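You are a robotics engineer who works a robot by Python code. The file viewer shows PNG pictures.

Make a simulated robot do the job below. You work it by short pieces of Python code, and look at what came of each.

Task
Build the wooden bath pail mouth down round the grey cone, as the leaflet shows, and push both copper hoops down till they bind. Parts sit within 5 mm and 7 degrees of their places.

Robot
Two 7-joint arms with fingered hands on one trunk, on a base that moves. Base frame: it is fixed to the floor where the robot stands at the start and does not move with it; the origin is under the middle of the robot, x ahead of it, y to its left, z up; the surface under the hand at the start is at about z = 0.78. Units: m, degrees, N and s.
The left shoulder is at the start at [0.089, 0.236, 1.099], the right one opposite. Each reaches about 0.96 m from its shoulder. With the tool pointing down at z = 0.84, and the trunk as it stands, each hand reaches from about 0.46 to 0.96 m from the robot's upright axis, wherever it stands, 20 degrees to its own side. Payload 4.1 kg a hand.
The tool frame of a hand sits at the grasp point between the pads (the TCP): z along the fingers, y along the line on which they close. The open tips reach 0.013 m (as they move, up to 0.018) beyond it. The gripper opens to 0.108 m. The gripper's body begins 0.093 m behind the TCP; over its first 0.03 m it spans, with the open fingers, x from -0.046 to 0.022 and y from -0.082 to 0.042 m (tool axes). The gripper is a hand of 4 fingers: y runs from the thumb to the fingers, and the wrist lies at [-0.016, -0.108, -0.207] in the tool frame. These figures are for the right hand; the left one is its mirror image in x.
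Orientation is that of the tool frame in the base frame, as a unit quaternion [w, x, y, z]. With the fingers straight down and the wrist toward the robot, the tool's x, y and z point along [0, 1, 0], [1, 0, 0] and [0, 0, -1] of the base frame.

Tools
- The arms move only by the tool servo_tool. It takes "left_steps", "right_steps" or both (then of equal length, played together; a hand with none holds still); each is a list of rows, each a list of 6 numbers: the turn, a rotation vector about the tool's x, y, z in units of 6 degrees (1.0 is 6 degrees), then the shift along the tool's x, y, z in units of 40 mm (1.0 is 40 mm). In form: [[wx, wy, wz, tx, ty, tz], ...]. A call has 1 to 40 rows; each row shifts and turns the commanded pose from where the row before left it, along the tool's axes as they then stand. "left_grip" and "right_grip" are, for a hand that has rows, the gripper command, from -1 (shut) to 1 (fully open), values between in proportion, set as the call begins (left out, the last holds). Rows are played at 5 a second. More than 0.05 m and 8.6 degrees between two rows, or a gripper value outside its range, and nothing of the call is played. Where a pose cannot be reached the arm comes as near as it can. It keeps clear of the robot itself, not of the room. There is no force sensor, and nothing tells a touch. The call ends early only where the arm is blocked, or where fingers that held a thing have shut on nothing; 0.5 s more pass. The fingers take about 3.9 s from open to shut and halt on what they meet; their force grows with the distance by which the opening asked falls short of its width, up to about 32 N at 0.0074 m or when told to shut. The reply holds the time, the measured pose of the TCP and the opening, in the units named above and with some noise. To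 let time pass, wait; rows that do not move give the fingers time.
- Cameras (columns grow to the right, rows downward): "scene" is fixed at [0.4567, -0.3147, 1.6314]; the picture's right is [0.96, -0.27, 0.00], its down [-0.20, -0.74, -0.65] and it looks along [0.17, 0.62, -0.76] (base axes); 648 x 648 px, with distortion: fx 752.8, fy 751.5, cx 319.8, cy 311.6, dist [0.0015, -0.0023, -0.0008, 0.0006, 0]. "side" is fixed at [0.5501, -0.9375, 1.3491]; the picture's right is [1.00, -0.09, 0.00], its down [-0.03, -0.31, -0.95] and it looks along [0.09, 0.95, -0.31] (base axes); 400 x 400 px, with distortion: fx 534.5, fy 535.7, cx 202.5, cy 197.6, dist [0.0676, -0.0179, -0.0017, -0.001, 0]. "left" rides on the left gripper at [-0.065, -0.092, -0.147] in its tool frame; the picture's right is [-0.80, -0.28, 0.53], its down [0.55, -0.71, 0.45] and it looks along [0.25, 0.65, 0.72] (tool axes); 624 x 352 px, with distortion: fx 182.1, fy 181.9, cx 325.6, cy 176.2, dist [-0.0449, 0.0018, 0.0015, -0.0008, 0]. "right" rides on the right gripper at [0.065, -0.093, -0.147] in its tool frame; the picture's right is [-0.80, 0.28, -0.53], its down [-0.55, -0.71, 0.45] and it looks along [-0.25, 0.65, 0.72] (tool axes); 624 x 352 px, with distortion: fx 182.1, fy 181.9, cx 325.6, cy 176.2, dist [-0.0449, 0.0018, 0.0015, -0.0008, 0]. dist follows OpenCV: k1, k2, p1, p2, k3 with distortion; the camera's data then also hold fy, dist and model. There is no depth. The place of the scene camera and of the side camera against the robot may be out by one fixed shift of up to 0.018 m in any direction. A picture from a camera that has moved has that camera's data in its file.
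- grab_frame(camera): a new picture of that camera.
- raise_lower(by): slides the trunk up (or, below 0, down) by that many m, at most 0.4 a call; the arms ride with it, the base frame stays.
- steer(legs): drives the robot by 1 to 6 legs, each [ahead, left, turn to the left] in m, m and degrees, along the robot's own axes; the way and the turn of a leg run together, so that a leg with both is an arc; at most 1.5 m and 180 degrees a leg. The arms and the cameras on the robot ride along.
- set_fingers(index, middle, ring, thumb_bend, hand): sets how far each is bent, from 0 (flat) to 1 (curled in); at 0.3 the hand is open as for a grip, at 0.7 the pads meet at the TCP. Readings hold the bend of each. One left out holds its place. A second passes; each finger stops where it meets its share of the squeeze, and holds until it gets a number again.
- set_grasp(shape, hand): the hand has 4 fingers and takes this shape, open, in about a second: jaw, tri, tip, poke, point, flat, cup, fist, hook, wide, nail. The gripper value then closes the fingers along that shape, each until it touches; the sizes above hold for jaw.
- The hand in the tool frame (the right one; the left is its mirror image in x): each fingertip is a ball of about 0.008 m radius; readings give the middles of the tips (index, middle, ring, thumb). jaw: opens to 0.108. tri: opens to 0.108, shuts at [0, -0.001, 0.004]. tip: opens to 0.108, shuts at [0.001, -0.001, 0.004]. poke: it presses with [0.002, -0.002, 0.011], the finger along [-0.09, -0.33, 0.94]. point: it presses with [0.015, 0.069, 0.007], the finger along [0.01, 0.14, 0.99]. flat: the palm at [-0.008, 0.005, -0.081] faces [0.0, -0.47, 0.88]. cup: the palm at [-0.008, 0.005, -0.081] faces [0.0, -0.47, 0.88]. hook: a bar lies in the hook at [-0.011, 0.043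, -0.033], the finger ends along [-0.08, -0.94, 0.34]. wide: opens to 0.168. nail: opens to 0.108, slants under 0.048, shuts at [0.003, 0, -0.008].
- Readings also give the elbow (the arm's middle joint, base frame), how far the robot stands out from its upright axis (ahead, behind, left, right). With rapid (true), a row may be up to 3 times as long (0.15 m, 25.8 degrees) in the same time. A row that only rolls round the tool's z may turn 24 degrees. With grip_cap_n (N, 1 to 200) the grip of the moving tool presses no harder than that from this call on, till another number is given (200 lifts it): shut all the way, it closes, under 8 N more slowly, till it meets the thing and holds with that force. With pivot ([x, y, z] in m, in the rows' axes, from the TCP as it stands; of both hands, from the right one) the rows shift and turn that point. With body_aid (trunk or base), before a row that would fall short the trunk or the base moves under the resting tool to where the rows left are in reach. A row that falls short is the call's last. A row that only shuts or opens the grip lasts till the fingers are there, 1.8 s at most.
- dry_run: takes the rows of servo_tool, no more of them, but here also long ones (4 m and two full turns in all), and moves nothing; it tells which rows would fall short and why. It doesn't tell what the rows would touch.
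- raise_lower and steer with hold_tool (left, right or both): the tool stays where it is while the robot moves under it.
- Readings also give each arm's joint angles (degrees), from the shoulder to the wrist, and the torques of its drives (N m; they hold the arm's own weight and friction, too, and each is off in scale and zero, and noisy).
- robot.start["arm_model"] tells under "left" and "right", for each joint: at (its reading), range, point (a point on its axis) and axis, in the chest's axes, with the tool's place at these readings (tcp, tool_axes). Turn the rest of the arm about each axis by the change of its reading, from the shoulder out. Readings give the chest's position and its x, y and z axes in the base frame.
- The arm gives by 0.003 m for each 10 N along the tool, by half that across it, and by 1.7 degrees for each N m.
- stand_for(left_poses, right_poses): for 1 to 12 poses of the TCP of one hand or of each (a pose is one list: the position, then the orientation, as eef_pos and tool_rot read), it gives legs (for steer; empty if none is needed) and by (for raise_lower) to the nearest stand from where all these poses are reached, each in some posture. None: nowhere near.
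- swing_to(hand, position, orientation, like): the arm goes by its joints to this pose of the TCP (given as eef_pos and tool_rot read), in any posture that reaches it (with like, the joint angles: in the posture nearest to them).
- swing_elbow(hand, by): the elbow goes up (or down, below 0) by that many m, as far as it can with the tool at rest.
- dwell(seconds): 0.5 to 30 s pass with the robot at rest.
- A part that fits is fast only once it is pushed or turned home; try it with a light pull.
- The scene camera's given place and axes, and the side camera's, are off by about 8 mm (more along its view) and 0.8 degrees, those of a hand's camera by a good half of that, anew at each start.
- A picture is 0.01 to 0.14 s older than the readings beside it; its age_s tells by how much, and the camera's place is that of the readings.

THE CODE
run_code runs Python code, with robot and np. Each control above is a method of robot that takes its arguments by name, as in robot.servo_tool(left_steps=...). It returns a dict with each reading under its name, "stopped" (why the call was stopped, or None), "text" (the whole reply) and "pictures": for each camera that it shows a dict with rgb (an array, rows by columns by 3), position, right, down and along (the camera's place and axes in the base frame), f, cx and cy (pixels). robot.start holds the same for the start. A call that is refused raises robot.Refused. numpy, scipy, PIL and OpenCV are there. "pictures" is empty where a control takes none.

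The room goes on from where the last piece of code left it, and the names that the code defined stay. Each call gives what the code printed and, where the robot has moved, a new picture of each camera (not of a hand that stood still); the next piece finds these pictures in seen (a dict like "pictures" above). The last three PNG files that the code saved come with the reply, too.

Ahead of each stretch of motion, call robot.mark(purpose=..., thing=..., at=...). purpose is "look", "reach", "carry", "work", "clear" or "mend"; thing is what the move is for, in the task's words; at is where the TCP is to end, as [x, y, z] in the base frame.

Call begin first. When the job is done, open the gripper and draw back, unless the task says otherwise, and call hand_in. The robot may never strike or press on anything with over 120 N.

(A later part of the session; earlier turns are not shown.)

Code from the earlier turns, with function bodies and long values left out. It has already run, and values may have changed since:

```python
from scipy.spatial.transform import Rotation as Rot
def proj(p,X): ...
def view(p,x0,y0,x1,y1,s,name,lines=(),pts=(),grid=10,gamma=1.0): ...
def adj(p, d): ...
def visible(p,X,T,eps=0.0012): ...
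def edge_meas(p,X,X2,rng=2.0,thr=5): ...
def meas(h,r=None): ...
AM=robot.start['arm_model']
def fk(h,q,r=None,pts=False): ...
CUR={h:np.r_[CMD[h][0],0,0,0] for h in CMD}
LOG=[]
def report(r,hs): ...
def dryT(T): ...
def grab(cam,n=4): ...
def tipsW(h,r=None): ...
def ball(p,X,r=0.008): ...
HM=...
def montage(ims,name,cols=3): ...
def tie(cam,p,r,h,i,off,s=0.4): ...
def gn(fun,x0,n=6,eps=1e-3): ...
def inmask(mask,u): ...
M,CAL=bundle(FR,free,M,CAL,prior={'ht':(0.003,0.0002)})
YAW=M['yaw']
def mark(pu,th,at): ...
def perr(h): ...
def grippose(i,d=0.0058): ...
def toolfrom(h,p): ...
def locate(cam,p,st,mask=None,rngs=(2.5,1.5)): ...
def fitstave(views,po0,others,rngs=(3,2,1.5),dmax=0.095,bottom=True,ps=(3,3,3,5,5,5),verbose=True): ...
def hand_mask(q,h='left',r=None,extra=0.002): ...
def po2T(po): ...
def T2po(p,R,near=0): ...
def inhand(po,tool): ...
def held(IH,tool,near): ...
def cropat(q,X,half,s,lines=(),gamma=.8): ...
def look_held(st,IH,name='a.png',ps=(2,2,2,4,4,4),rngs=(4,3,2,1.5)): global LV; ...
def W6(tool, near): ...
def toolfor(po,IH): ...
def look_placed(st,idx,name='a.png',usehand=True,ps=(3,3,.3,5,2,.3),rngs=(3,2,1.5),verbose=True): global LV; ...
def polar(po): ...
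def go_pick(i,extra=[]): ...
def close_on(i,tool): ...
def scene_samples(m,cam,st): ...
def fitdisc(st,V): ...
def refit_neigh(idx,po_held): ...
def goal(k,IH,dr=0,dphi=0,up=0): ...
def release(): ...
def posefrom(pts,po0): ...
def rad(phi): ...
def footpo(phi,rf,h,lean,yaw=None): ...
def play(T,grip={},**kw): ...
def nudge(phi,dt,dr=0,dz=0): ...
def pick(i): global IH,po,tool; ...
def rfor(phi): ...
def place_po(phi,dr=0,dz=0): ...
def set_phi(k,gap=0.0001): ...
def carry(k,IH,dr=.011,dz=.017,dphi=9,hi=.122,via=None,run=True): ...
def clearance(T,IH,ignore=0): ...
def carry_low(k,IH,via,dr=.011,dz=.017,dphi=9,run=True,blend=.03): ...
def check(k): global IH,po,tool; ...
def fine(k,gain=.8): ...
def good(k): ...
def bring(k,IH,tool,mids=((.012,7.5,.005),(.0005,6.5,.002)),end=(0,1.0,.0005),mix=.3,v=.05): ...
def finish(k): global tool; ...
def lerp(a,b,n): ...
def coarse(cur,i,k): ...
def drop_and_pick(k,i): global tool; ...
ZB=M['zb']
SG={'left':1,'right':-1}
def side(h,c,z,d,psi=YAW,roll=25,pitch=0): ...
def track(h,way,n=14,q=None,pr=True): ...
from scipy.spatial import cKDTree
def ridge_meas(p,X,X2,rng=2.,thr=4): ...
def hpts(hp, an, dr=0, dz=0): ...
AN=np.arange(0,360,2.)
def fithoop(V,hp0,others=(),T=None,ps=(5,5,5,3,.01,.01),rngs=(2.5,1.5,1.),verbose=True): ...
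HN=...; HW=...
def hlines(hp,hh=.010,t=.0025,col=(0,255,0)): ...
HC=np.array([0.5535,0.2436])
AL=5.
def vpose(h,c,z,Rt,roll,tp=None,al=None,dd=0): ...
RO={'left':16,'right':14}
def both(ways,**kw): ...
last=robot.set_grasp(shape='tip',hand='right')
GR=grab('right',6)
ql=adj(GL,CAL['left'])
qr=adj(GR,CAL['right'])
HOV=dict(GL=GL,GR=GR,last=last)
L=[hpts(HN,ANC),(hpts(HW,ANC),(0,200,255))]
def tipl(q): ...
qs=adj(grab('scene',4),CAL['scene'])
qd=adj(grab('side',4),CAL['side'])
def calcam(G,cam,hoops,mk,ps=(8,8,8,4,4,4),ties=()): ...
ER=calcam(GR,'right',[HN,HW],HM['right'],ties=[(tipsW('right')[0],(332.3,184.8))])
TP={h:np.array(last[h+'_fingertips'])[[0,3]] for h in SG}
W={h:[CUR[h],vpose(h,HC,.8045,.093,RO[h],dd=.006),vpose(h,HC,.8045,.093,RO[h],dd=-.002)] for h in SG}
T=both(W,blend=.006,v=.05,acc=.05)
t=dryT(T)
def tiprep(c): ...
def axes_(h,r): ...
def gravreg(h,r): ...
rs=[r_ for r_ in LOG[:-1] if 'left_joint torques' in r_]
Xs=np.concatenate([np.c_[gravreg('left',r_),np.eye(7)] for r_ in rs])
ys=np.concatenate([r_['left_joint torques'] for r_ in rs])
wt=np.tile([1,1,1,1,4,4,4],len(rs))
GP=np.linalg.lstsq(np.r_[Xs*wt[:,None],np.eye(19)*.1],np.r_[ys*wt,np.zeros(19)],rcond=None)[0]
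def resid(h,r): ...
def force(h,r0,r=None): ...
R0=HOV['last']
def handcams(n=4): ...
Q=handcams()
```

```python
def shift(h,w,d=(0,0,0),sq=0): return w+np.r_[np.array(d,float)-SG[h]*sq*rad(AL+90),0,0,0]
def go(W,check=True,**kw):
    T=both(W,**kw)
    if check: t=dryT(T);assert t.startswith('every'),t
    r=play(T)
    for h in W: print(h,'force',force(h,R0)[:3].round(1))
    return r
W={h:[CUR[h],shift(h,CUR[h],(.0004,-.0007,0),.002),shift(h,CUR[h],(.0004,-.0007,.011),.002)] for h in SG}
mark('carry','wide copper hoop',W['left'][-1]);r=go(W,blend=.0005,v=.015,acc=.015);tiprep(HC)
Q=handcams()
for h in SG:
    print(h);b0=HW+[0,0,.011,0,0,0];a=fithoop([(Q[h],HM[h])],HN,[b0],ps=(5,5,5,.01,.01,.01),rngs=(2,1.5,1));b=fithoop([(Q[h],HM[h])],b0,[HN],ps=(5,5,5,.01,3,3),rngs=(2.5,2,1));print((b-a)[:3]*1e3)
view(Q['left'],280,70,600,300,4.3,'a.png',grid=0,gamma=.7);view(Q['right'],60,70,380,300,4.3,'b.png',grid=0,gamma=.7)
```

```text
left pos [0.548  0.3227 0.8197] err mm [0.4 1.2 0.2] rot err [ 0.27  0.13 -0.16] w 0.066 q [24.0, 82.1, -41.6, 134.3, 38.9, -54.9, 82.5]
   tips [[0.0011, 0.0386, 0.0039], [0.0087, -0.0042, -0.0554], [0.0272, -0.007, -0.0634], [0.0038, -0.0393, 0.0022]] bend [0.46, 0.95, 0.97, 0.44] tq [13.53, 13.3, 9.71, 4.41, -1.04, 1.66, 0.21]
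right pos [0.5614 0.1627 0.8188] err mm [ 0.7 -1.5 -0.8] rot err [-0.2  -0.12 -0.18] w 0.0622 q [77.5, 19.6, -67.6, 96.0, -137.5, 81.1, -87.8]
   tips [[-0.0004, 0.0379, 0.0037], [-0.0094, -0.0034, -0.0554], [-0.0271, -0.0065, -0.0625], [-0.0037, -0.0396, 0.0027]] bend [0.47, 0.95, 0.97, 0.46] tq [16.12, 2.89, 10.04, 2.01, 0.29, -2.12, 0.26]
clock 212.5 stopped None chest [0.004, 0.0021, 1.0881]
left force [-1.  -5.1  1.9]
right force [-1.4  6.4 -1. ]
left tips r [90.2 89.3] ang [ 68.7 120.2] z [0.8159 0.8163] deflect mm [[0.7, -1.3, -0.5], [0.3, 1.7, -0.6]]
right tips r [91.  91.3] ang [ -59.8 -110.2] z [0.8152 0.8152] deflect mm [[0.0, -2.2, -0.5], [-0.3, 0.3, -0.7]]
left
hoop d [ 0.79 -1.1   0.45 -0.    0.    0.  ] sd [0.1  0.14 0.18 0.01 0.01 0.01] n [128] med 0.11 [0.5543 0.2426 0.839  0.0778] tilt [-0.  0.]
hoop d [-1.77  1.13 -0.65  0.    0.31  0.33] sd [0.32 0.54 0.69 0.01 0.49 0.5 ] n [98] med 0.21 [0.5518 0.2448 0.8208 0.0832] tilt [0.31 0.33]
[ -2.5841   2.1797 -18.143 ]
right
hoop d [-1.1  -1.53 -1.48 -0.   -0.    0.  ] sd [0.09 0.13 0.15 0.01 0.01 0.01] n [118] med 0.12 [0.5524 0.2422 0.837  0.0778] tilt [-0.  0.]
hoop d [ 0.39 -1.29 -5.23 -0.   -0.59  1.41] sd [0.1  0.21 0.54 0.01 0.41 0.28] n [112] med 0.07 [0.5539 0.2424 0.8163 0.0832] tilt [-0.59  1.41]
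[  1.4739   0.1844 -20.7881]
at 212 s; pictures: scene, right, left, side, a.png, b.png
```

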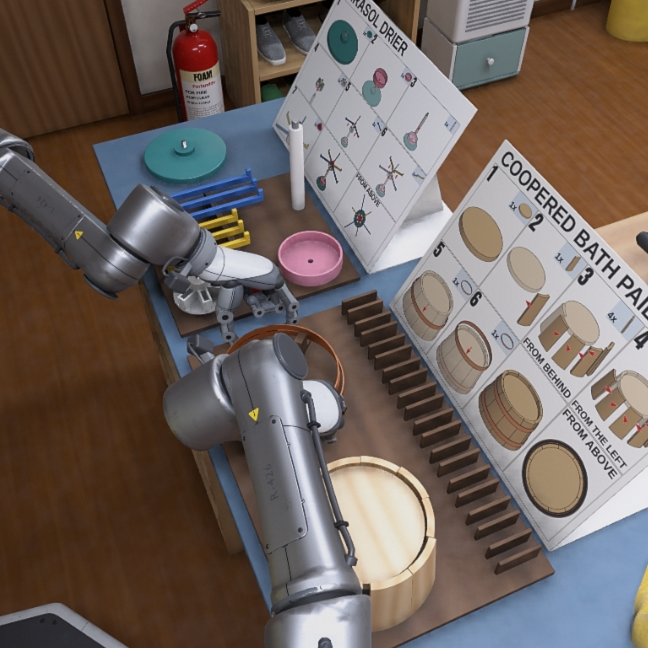

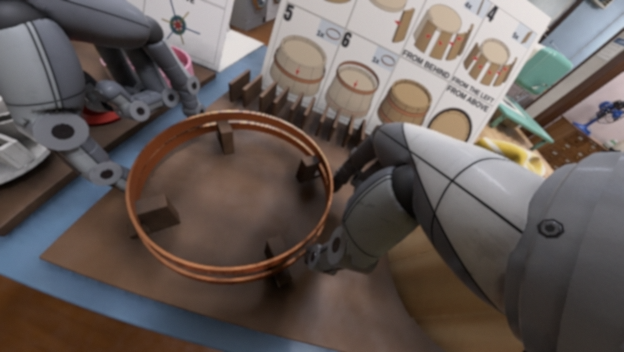

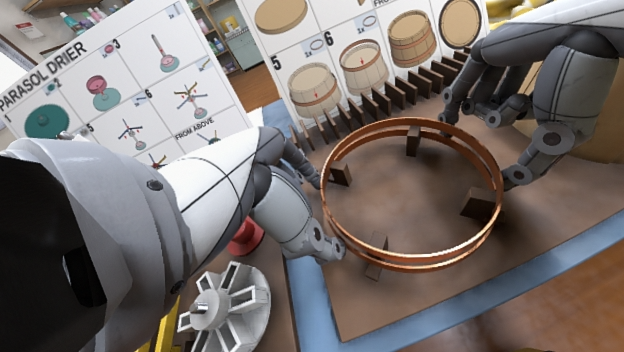

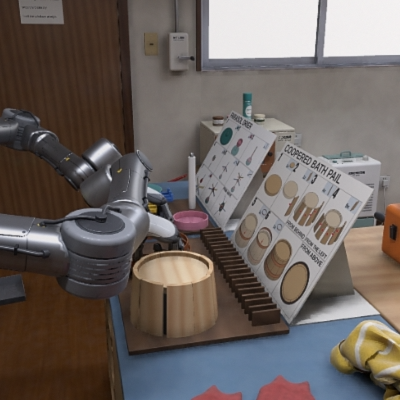

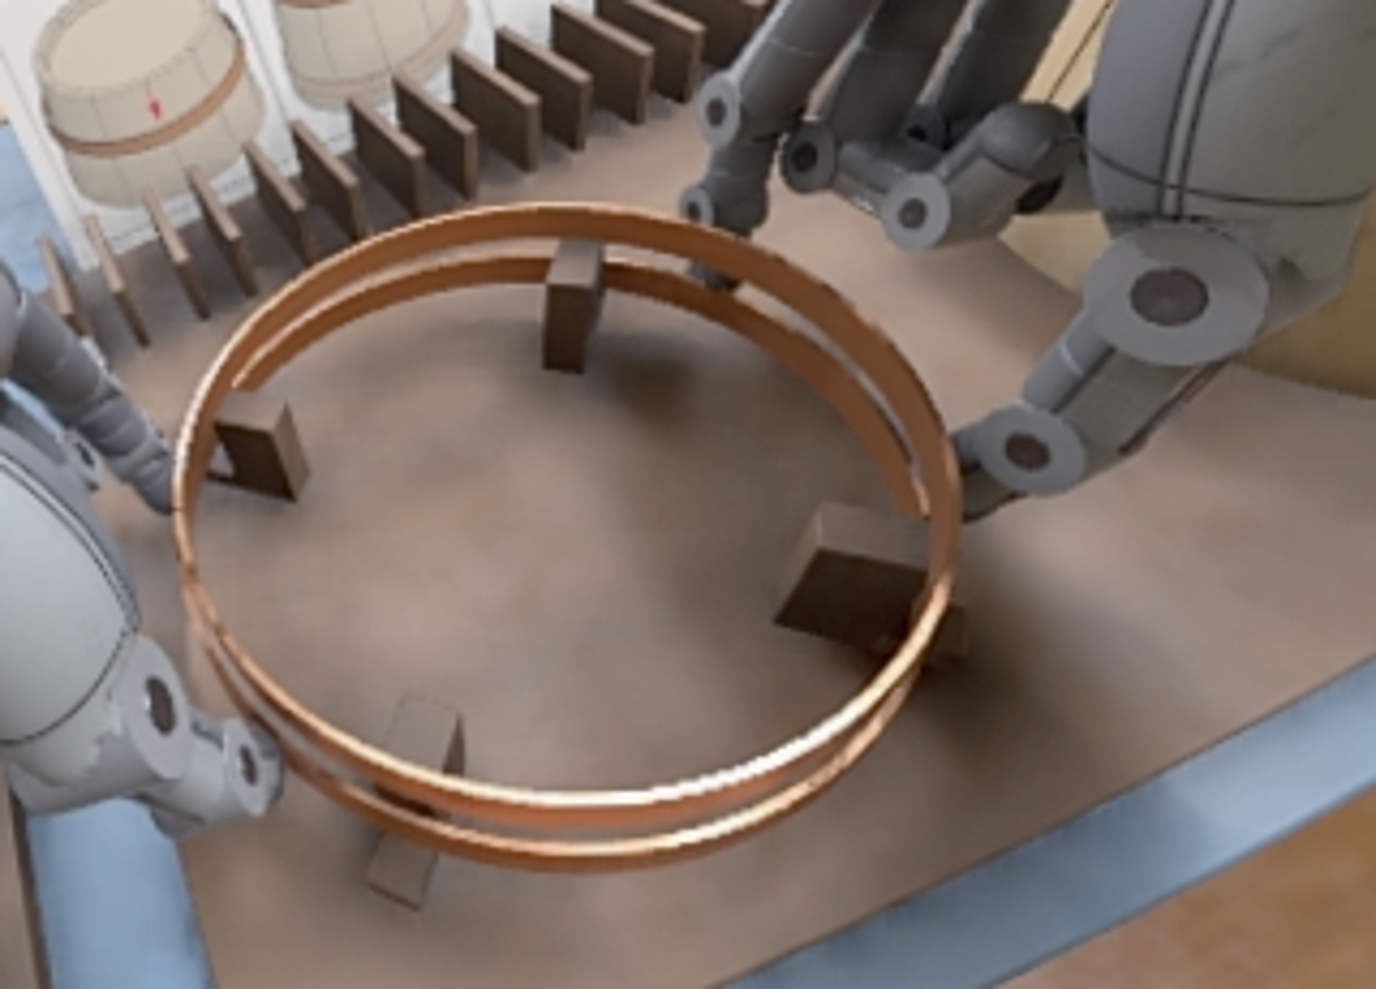

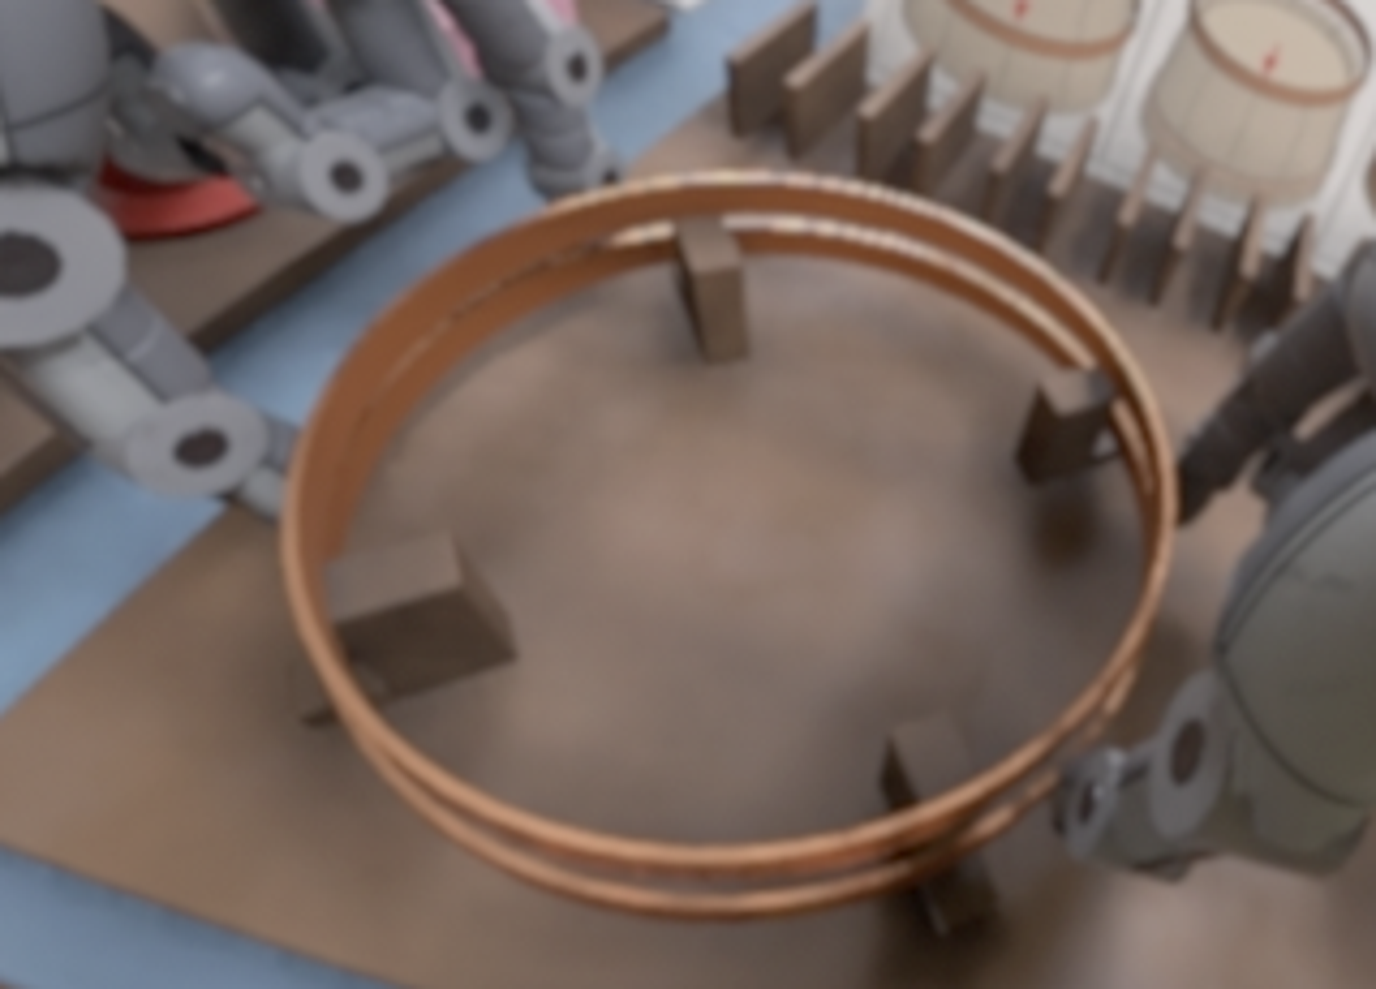

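```python
HH=.012;HT=.0022
def hoop_tris(hp):
    a=np.arange(0,361,10.);U=hpts(hp,a);D=hpts(hp,a,HH*.094,-HH);return np.concatenate([np.stack([U[:-1],U[1:],D[1:]],1),np.stack([U[:-1],D[1:],D[:-1]],1)])
def post_tris():
    T=[]
    for a in(45,135,-45,-135):
        e=rad(YAW+a);t=rad(YAW+a+90);c=[np.r_[HC,ZB]+r_*e+s*t for r_,s in((.058,-.0075),(.082,-.0075),(.082,.0075),(.058,.0075))];u=[p+[0,0,.034] for p in c]
        for i in range(4): j=(i+1)%4;T+=[[c[i],c[j],u[j]],[c[i],u[j],u[i]]]
        T+=[[u[0],u[1],u[2]],[u[0],u[2],u[3]]]
    return np.array(T)
def fithoop2(V,hp0,others=(),T=None,ps=(5,5,5,.01,3,3),rngs=(3,2,1.2),ridge=True,verbose=True):
    sc=np.array([1e-3]*4+[.01745]*2);hp0=np.array(hp0,float);hp=hp0.copy()
    TT=np.concatenate([post_tris()]+[hoop_tris(o) for o in others]+([T] if T is not None else []))
    for rng in rngs:
        me=[]
        for q,mk in V:
            A=hpts(hp,AN);d=q['position']-A;d/=np.linalg.norm(d,axis=1)[:,None];s=d[:,0]*np.cos(np.radians(AN))+d[:,1]*np.sin(np.radians(AN))+.094*d[:,2]
            tree=cKDTree(np.concatenate([proj(q,hpts(o,np.arange(0,360,.5),f*HH*.094,-f*HH)) for o in others for f in(0,.5,1)])) if others else None
            for kind in(['r'] if ridge else [])+['b']:
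                dr,dz=(np.zeros(len(AN)),0) if kind=='r' else (HH*.094+np.sign(s)*HT/2,-HH)
                A=hpts(hp,AN,dr,dz);B=hpts(hp,AN+.1,dr,dz)
                u,n,ok,g=ridge_meas(q,A,B,rng,thr=12) if kind=='r' else edge_meas(q,A,B,rng,thr=4)
                ok&=inmask(mk,u)&visible(q,A,TT)
                if kind=='b': ok&=np.linalg.norm(proj(q,A)-proj(q,hpts(hp,AN)),axis=1)*0+np.abs(((proj(q,A)-proj(q,hpts(hp,AN)))*n).sum(1))>3.2
                if tree is not None: ok&=tree.query(proj(q,A))[0]>(3.2 if kind=='r' else 2.5)
                me.append((q,u[ok],n[ok],ok,dr,dz,.4*np.clip(g[ok]/(30 if kind=='r' else 12),.2,1)))
        def fun(x):
            e=np.concatenate([((proj(q,hpts(hp0+x*sc,AN,dr,dz))[ok]-u)*n).sum(1)/.3 for q,u,n,ok,dr,dz,w in me]);r=np.r_[e,x/ps]
            return r,np.arange(len(r))<len(e),np.r_[np.concatenate([m_[-1] for m_ in me]),np.ones(6)]
        x,sd=gn(fun,(hp-hp0)/sc);hp=hp0+x*sc
    if verbose: print('hoop d',x.round(2),'sd',sd.round(2),'n',[len(m_[1]) for m_ in me],'med',round(float(np.median(np.abs(fun(x)[0][:-6]))*.3),2),hp[:4],'tilt',np.degrees(hp[4:]).round(2))
    return hp
def rel_wide(Q,b0):
    V=[]
    for h in SG:
        a=fithoop2([(Q[h],HM[h])],HN,[],ps=(5,5,5,.01,.01,.01),rngs=(2,1.5,1));q=dict(Q[h]);q['position']=q['position']-(a-HN)[:3];V.append((q,HM[h]))
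        fithoop2(V[-1:],b0,[HN])
    b=fithoop2(V,b0,[HN]);print('wide - narrow mm',((b-HN)[:3]*1e3).round(1))
    L=hlines(b,HH,HT,(0,200,255))+hlines(HN,HH,HT)
    view(V[0][0],300,90,530,290,6,'a.png',lines=L,grid=0,gamma=.7);view(V[1][0],110,90,350,300,5.7,'b.png',lines=L,grid=0,gamma=.7)
    return b
b=rel_wide(Q,HW+[0,0,.009,0,0,0])
```

```text
hoop d [ 0.86 -1.15  0.49  0.    0.    0.  ] sd [0.08 0.11 0.14 0.01 0.01 0.01] n [129, 139] med 0.14 [0.5544 0.2425 0.839  0.0778] tilt [-0.  0.]
hoop d [ 1.92  0.08 -2.31  0.   -0.14  1.23] sd [0.12 0.27 0.6  0.01 0.35 0.25] n [51, 108] med 0.15 [0.5554 0.2437 0.8172 0.0832] tilt [-0.14  1.23]
hoop d [ 1.68 -0.18 -3.82 -0.   -0.    0.  ] sd [0.17 0.2  0.19 0.01 0.01 0.01] n [69, 93] med 0.3 [0.5552 0.2435 0.8347 0.0778] tilt [-0.  0.]
hoop d [ 0.51  0.21  1.58  0.   -1.74  0.3 ] sd [0.16 0.32 0.48 0.01 0.36 0.32] n [3, 119] med 0.15 [0.554  0.2439 0.8211 0.0832] tilt [-1.74  0.3 ]
hoop d [ 1.78 -0.25 -2.09  0.   -0.25  1.47] sd [0.09 0.22 0.35 0.01 0.23 0.2 ] n [55, 106, 6, 89] med 0.2 [0.5553 0.2434 0.8174 0.0832] tilt [-0.25  1.47]
wide - narrow mm [  1.8  -0.3 -21.1]
at 212 s; pictures: a.png, b.png
```

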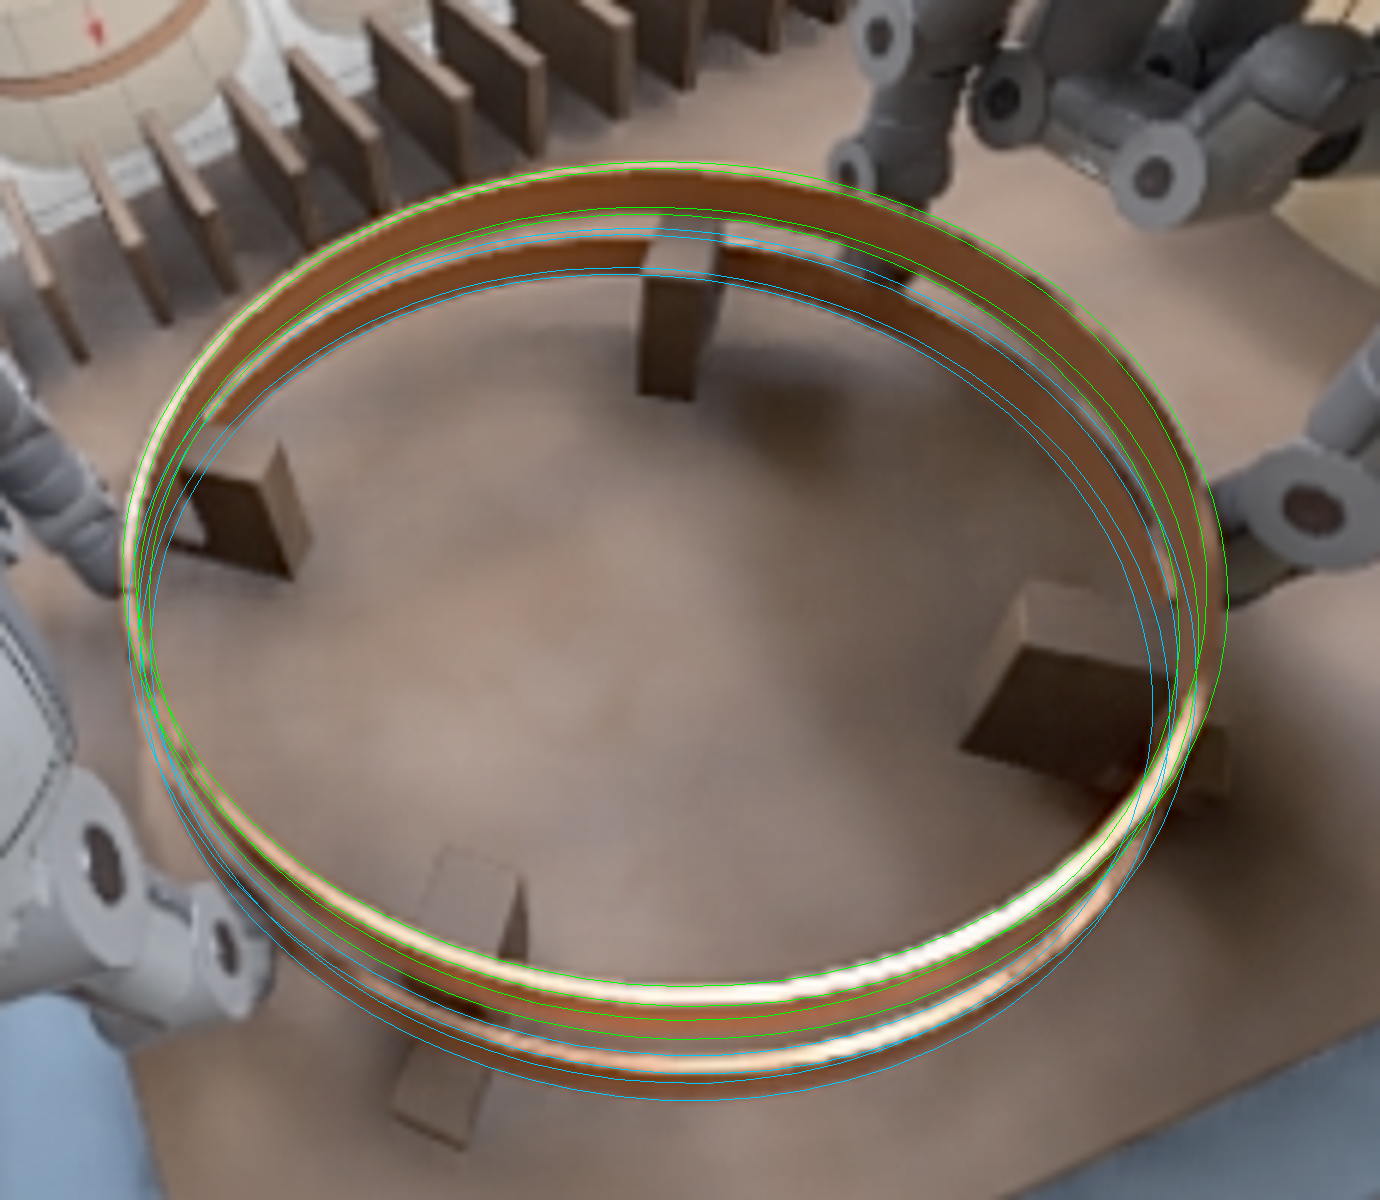

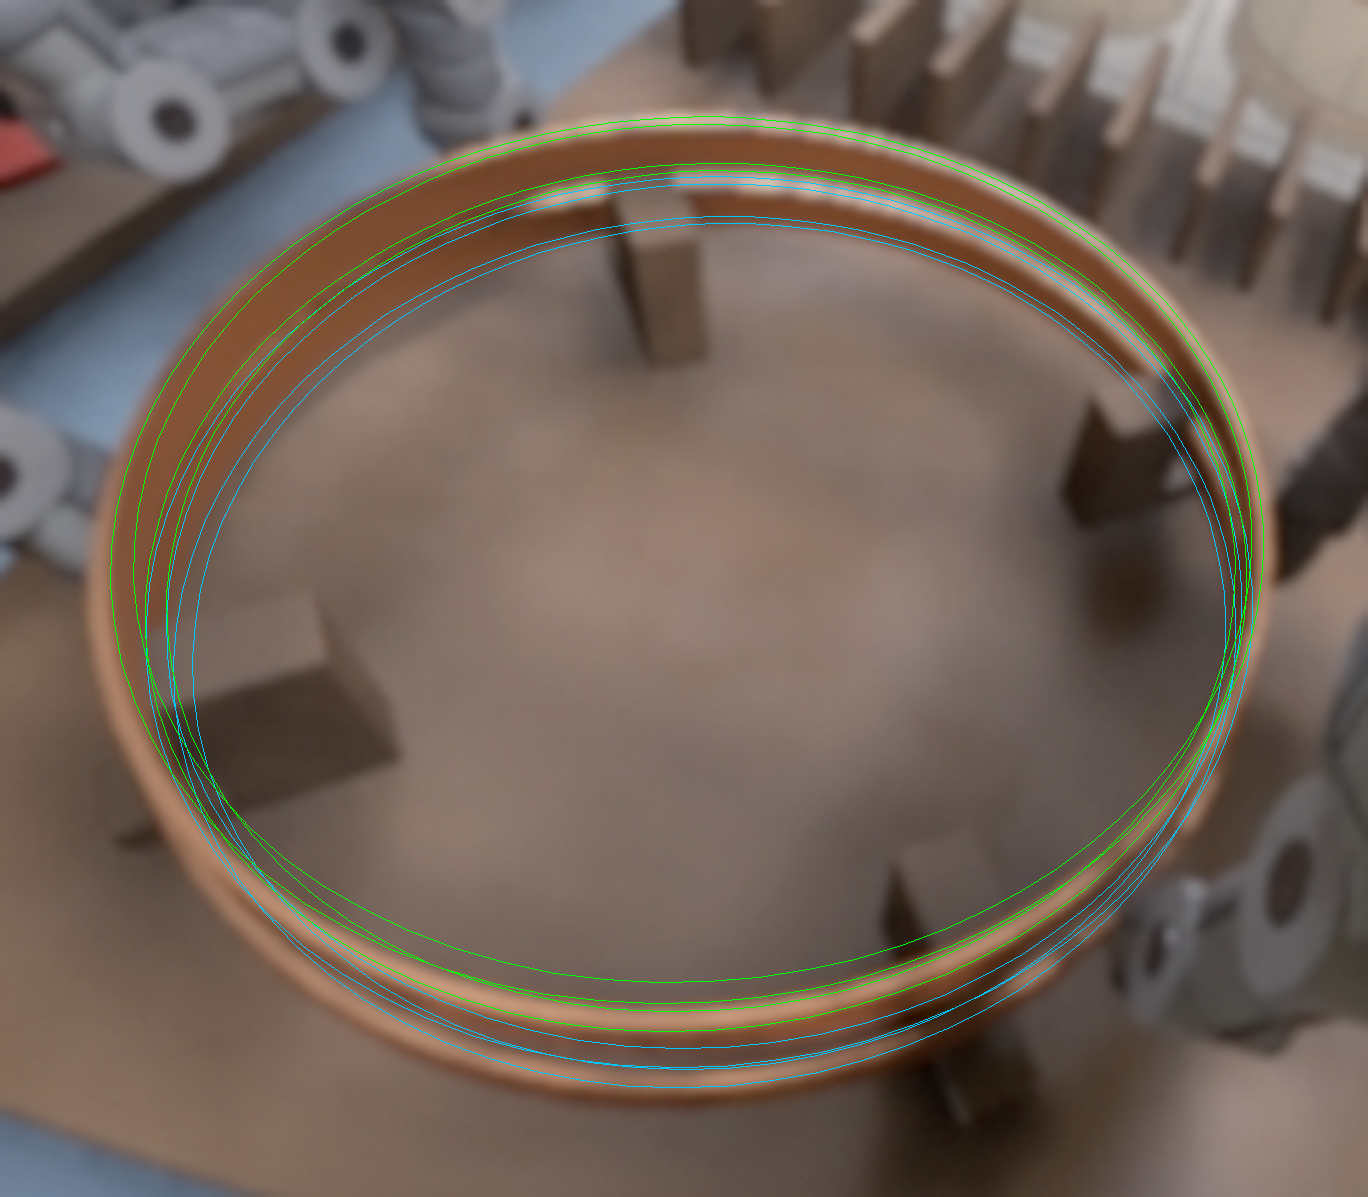

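```python
def rel_wide(Q,b0,show=True):
    V=[]
    for h in SG:
        a=fithoop([(Q[h],HM[h])],HN,[b0],ps=(5,5,5,.01,.01,.01),rngs=(3.5,2.5,1.5,1),verbose=False)
        a=fithoop2([(Q[h],HM[h])],a,[],ps=(5,5,5,.01,.01,.01),rngs=(1.2,1),verbose=False);print(h,'cam shift',((a-HN)[:3]*1e3).round(1));q=dict(Q[h]);q['position']=q['position']-(a-HN)[:3];V.append((q,HM[h]))
        fithoop2(V[-1:],b0,[HN])
    b=fithoop2(V,b0,[HN]);print('wide - narrow mm',((b-HN)[:3]*1e3).round(1))
    global VV;VV=V
    return b
Q=handcams(6);b=rel_wide(Q,b)
qs=adj(grab('scene',6),CAL['scene']);qd=adj(grab('side',6),CAL['side'])
L=hlines(b,HH,HT,(0,200,255));tl=tipsW('left');tr=tipsW('right');ql,qr=VV[0][0],VV[1][0]
ims=[]
for LL in(0,1):
    ims+=[cropat(q,X,hf,170/hf,(L+tipl(q)) if LL else (),gamma=.6) for q,X,hf in((ql,tr[0],20),(ql,tr[3],24),(qr,tl[0],20),(qr,tl[3],28))]
for LL in(0,1):
    ims+=[cropat(q,X,hf,170/hf,(L+tipl(q)) if LL else (),gamma=.6) for q,X,hf in((qs,tl[0],16),(qs,tl[3],16),(ql,tl[0],18),(qr,tr[0],18))]
montage(ims,'a.png',cols=4)
```

```text
left cam shift [ 0.9 -1.1  0.5]
hoop d [ 0.17  0.32 -0.34  0.    0.18 -0.25] sd [0.13 0.28 0.62 0.01 0.36 0.25] n [50, 103] med 0.14 [0.5555 0.2437 0.8171 0.0832] tilt [-0.07  1.22]
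right cam shift [-1.1 -1.5 -1.5]
hoop d [-0.2   0.37  1.15  0.   -0.35 -0.23] sd [0.15 0.31 0.45 0.01 0.32 0.31] n [37, 108] med 0.08 [0.5551 0.2438 0.8186 0.0832] tilt [-0.6   1.23]
hoop d [-0.05  0.36  0.58  0.   -0.2   0.02] sd [0.08 0.16 0.26 0.01 0.19 0.16] n [56, 103, 38, 109] med 0.18 [0.5553 0.2438 0.818  0.0832] tilt [-0.46  1.49]
wide - narrow mm [  1.7   0.1 -20.5]
at 212 s; pictures: a.png
```

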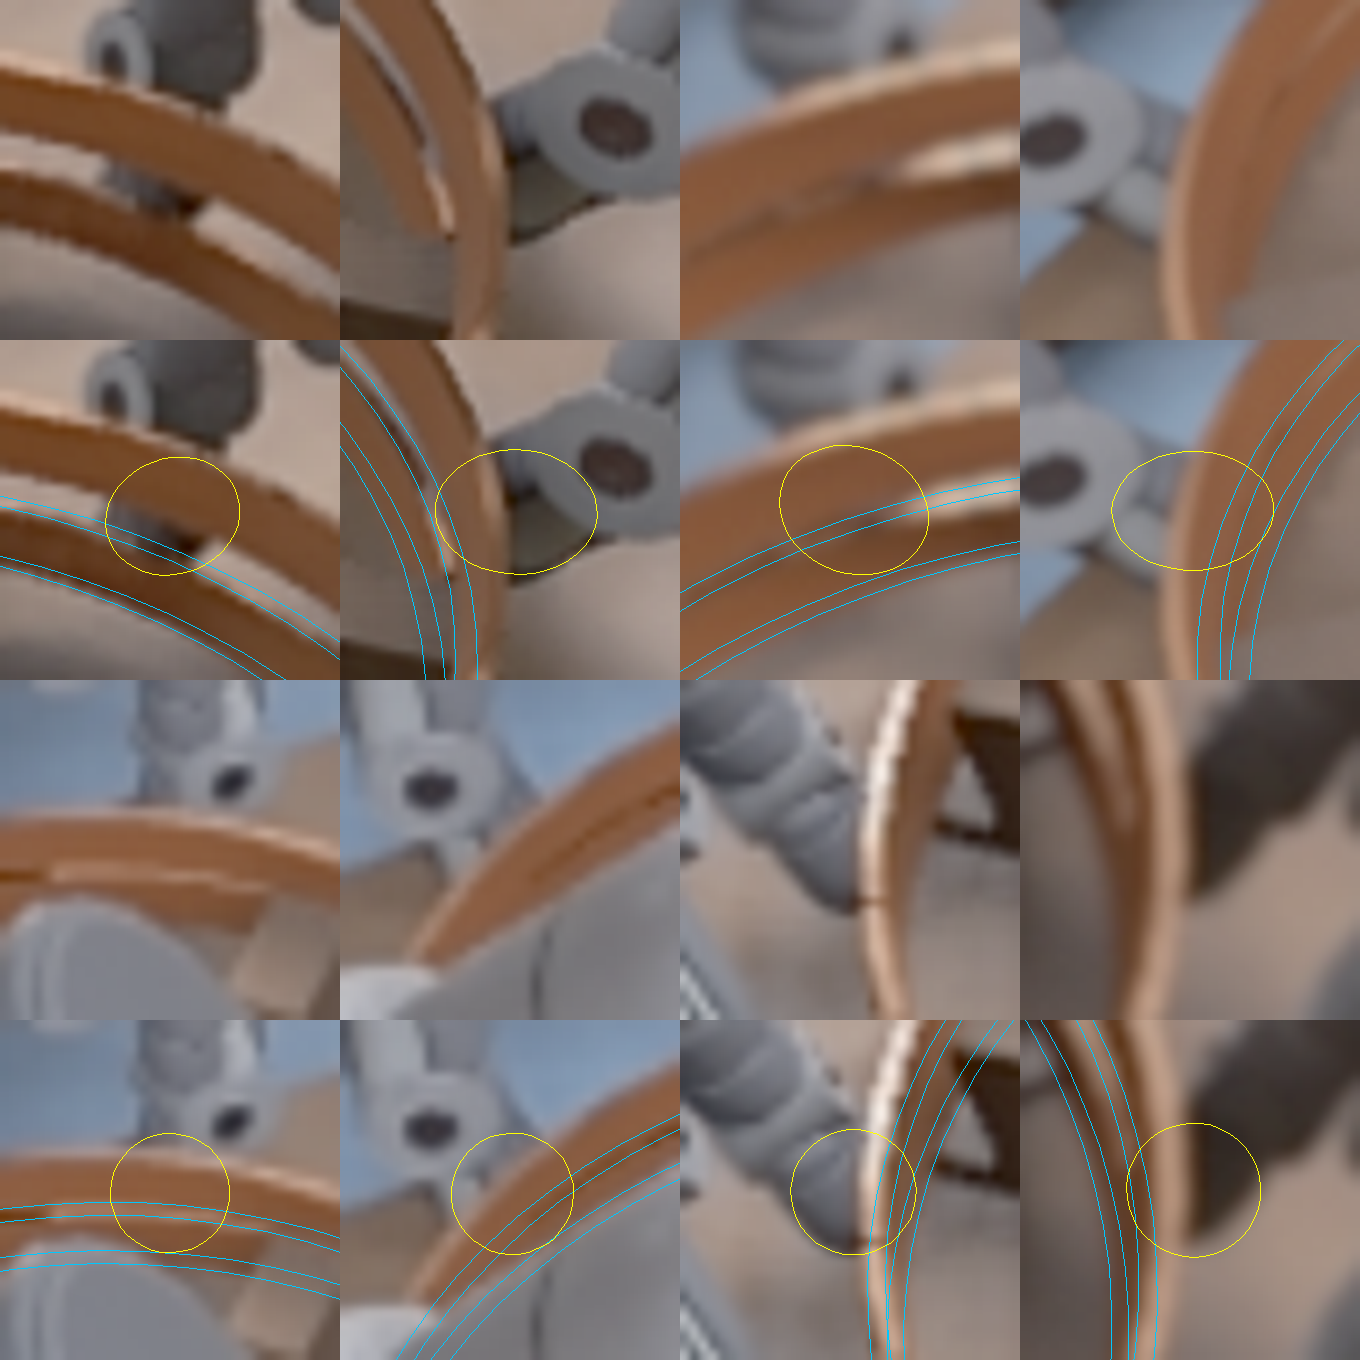

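```python
last=robot.dwell(seconds=3);report(last,SG)
for h in SG: print(h,'force',force(h,R0).round(1))
Q=handcams(6);b=rel_wide(Q,b);tiprep(b[:2])
```

```text
left pos [0.5481 0.3227 0.8197] err mm [0.5 1.2 0.2] rot err [ 0.27  0.13 -0.16] w 0.0651 q [24.0, 82.1, -41.6, 134.3, 38.9, -54.9, 82.5]
   tips [[0.0011, 0.0386, 0.0039], [0.0092, -0.0041, -0.0523], [0.0273, -0.0072, -0.0618], [0.0042, -0.0392, 0.0028]] bend [0.46, 0.94, 0.96, 0.44] tq [13.39, 13.07, 9.8, 4.48, -1.16, 1.55, 0.25]
right pos [0.5614 0.1627 0.8188] err mm [ 0.7 -1.5 -0.8] rot err [-0.2  -0.12 -0.18] w 0.064 q [77.5, 19.6, -67.6, 96.0, -137.5, 81.1, -87.8]
   tips [[-0.0014, 0.0393, 0.0036], [-0.0096, -0.0046, -0.0523], [-0.0271, -0.0065, -0.0617], [-0.0037, -0.0396, 0.0027]] bend [0.46, 0.94, 0.96, 0.45] tq [16.13, 1.62, 10.44, 2.35, 0.28, -2.13, 0.43]
clock 215.5 stopped None chest [0.004, 0.0021, 1.0881]
left force [-1.5 -4.8  1.9 -0.  -0.1  0. ]
right force [-2.6  7.2 -1.   0.  -0.5 -0.2]
left cam shift [ 0.9 -1.1  0.5]
hoop d [ 0.79 -0.24 -1.87  0.   -0.08 -0.98] sd [0.13 0.25 0.61 0.01 0.35 0.25] n [59, 105] med 0.15 [0.556  0.2435 0.8161 0.0832] tilt [-0.53  0.51]
right cam shift [-1.2 -1.5 -1.4]
hoop d [ 0.36 -0.44 -0.6   0.   -0.49 -0.92] sd [0.15 0.3  0.48 0.01 0.33 0.29] n [53, 110] med 0.16 [0.5556 0.2433 0.8174 0.0832] tilt [-0.95  0.57]
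hoop d [ 0.59 -0.38 -1.34  0.   -0.26 -0.75] sd [0.08 0.16 0.3  0.01 0.2  0.16] n [64, 104, 54, 109] med 0.19 [0.5558 0.2434 0.8166 0.0832] tilt [-0.72  0.74]
wide - narrow mm [  2.3  -0.3 -21.9]
left tips r [89.6 90.8] ang [ 70.  121.2] z [0.8159 0.8156] deflect mm [[0.7, -1.3, -0.5], [0.7, 1.8, 0.0]]
right tips r [91.2 91.9] ang [ -60.5 -111.6] z [0.8151 0.8152] deflect mm [[-1.0, -0.8, -0.6], [-0.3, 0.3, -0.7]]
at 215 s; pictures: scene, side
```

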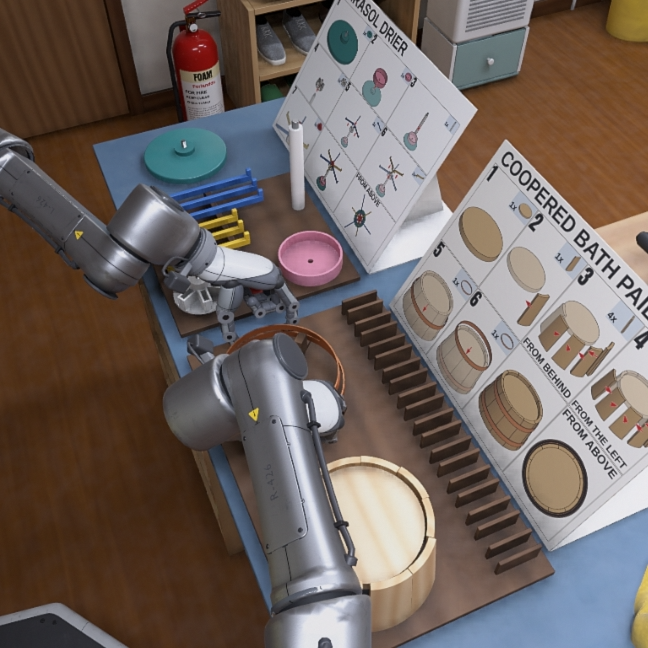

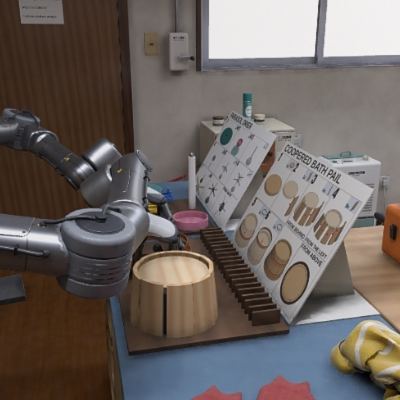

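```python
def sides(b): print('hoop top at tips L idx,thumb R idx,thumb',(hpts(b,np.array([70.,120,-60,-110]))[:,2]).round(4))
sides(b)
last=robot.dwell(seconds=5);report(last,SG)
for h in SG: print(h,'force',force(h,R0).round(1))
Q=handcams(6);b=rel_wide(Q,b);tiprep(b[:2]);sides(b)
view(Q['left'],280,70,600,300,4.3,'a.png',grid=0,gamma=.7);view(Q['right'],60,70,380,300,4.3,'b.png',grid=0,gamma=.7)
```

```text
hoop top at tips L idx,thumb R idx,thumb [0.8173 0.8181 0.8152 0.816 ]
left pos [0.5481 0.3227 0.8197] err mm [0.5 1.2 0.2] rot err [ 0.27  0.13 -0.16] w 0.0651 q [24.0, 82.1, -41.6, 134.3, 38.9, -54.9, 82.5]
   tips [[0.0011, 0.0386, 0.0039], [0.0092, -0.0041, -0.0523], [0.0273, -0.0072, -0.0618], [0.0042, -0.0392, 0.0028]] bend [0.46, 0.94, 0.96, 0.44] tq [13.38, 12.98, 9.94, 4.43, -1.15, 1.55, 0.26]
right pos [0.5614 0.1627 0.8188] err mm [ 0.7 -1.5 -0.8] rot err [-0.2  -0.12 -0.18] w 0.064 q [77.5, 19.6, -67.6, 96.0, -137.5, 81.1, -87.8]
   tips [[-0.0014, 0.0393, 0.0036], [-0.0096, -0.0046, -0.0523], [-0.0271, -0.0065, -0.0617], [-0.0037, -0.0396, 0.0027]] bend [0.46, 0.94, 0.96, 0.45] tq [16.13, 2.38, 10.45, 2.04, 0.2, -2.11, 0.25]
clock 220.5 stopped None chest [0.004, 0.0021, 1.0881]
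left force [-1.3 -4.9  1.9 -0.  -0.1  0. ]
right force [-1.6  6.6 -0.9  0.  -0.4  0.1]
left cam shift [ 0.8 -1.1  0.5]
hoop d [ 0.22  0.14 -0.59  0.    0.21 -0.25] sd [0.13 0.25 0.61 0.01 0.35 0.25] n [59, 105] med 0.15 [0.5561 0.2435 0.8161 0.0832] tilt [-0.51  0.49]
right cam shift [-1.2 -1.5 -1.4]
hoop d [-0.21 -0.07  0.72  0.   -0.24 -0.19] sd [0.16 0.31 0.5  0.01 0.34 0.3 ] n [55, 110] med 0.17 [0.5556 0.2433 0.8174 0.0832] tilt [-0.96  0.54]
hoop d [ 0.   -0.02  0.03  0.   -0.02  0.01] sd [0.09 0.16 0.29 0.01 0.2  0.16] n [66, 105, 53, 109] med 0.19 [0.5559 0.2434 0.8167 0.0832] tilt [-0.74  0.75]
wide - narrow mm [  2.3  -0.3 -21.9]
left tips r [89.6 90.8] ang [ 70.1 121.2] z [0.8159 0.8156] deflect mm [[0.7, -1.3, -0.5], [0.7, 1.8, 0.0]]
right tips r [91.2 91.9] ang [ -60.5 -111.6] z [0.8151 0.8152] deflect mm [[-1.0, -0.8, -0.6], [-0.3, 0.3, -0.7]]
hoop top at tips L idx,thumb R idx,thumb [0.8173 0.8182 0.8152 0.816 ]
at 220 s; pictures: scene, side, a.png, b.png
```

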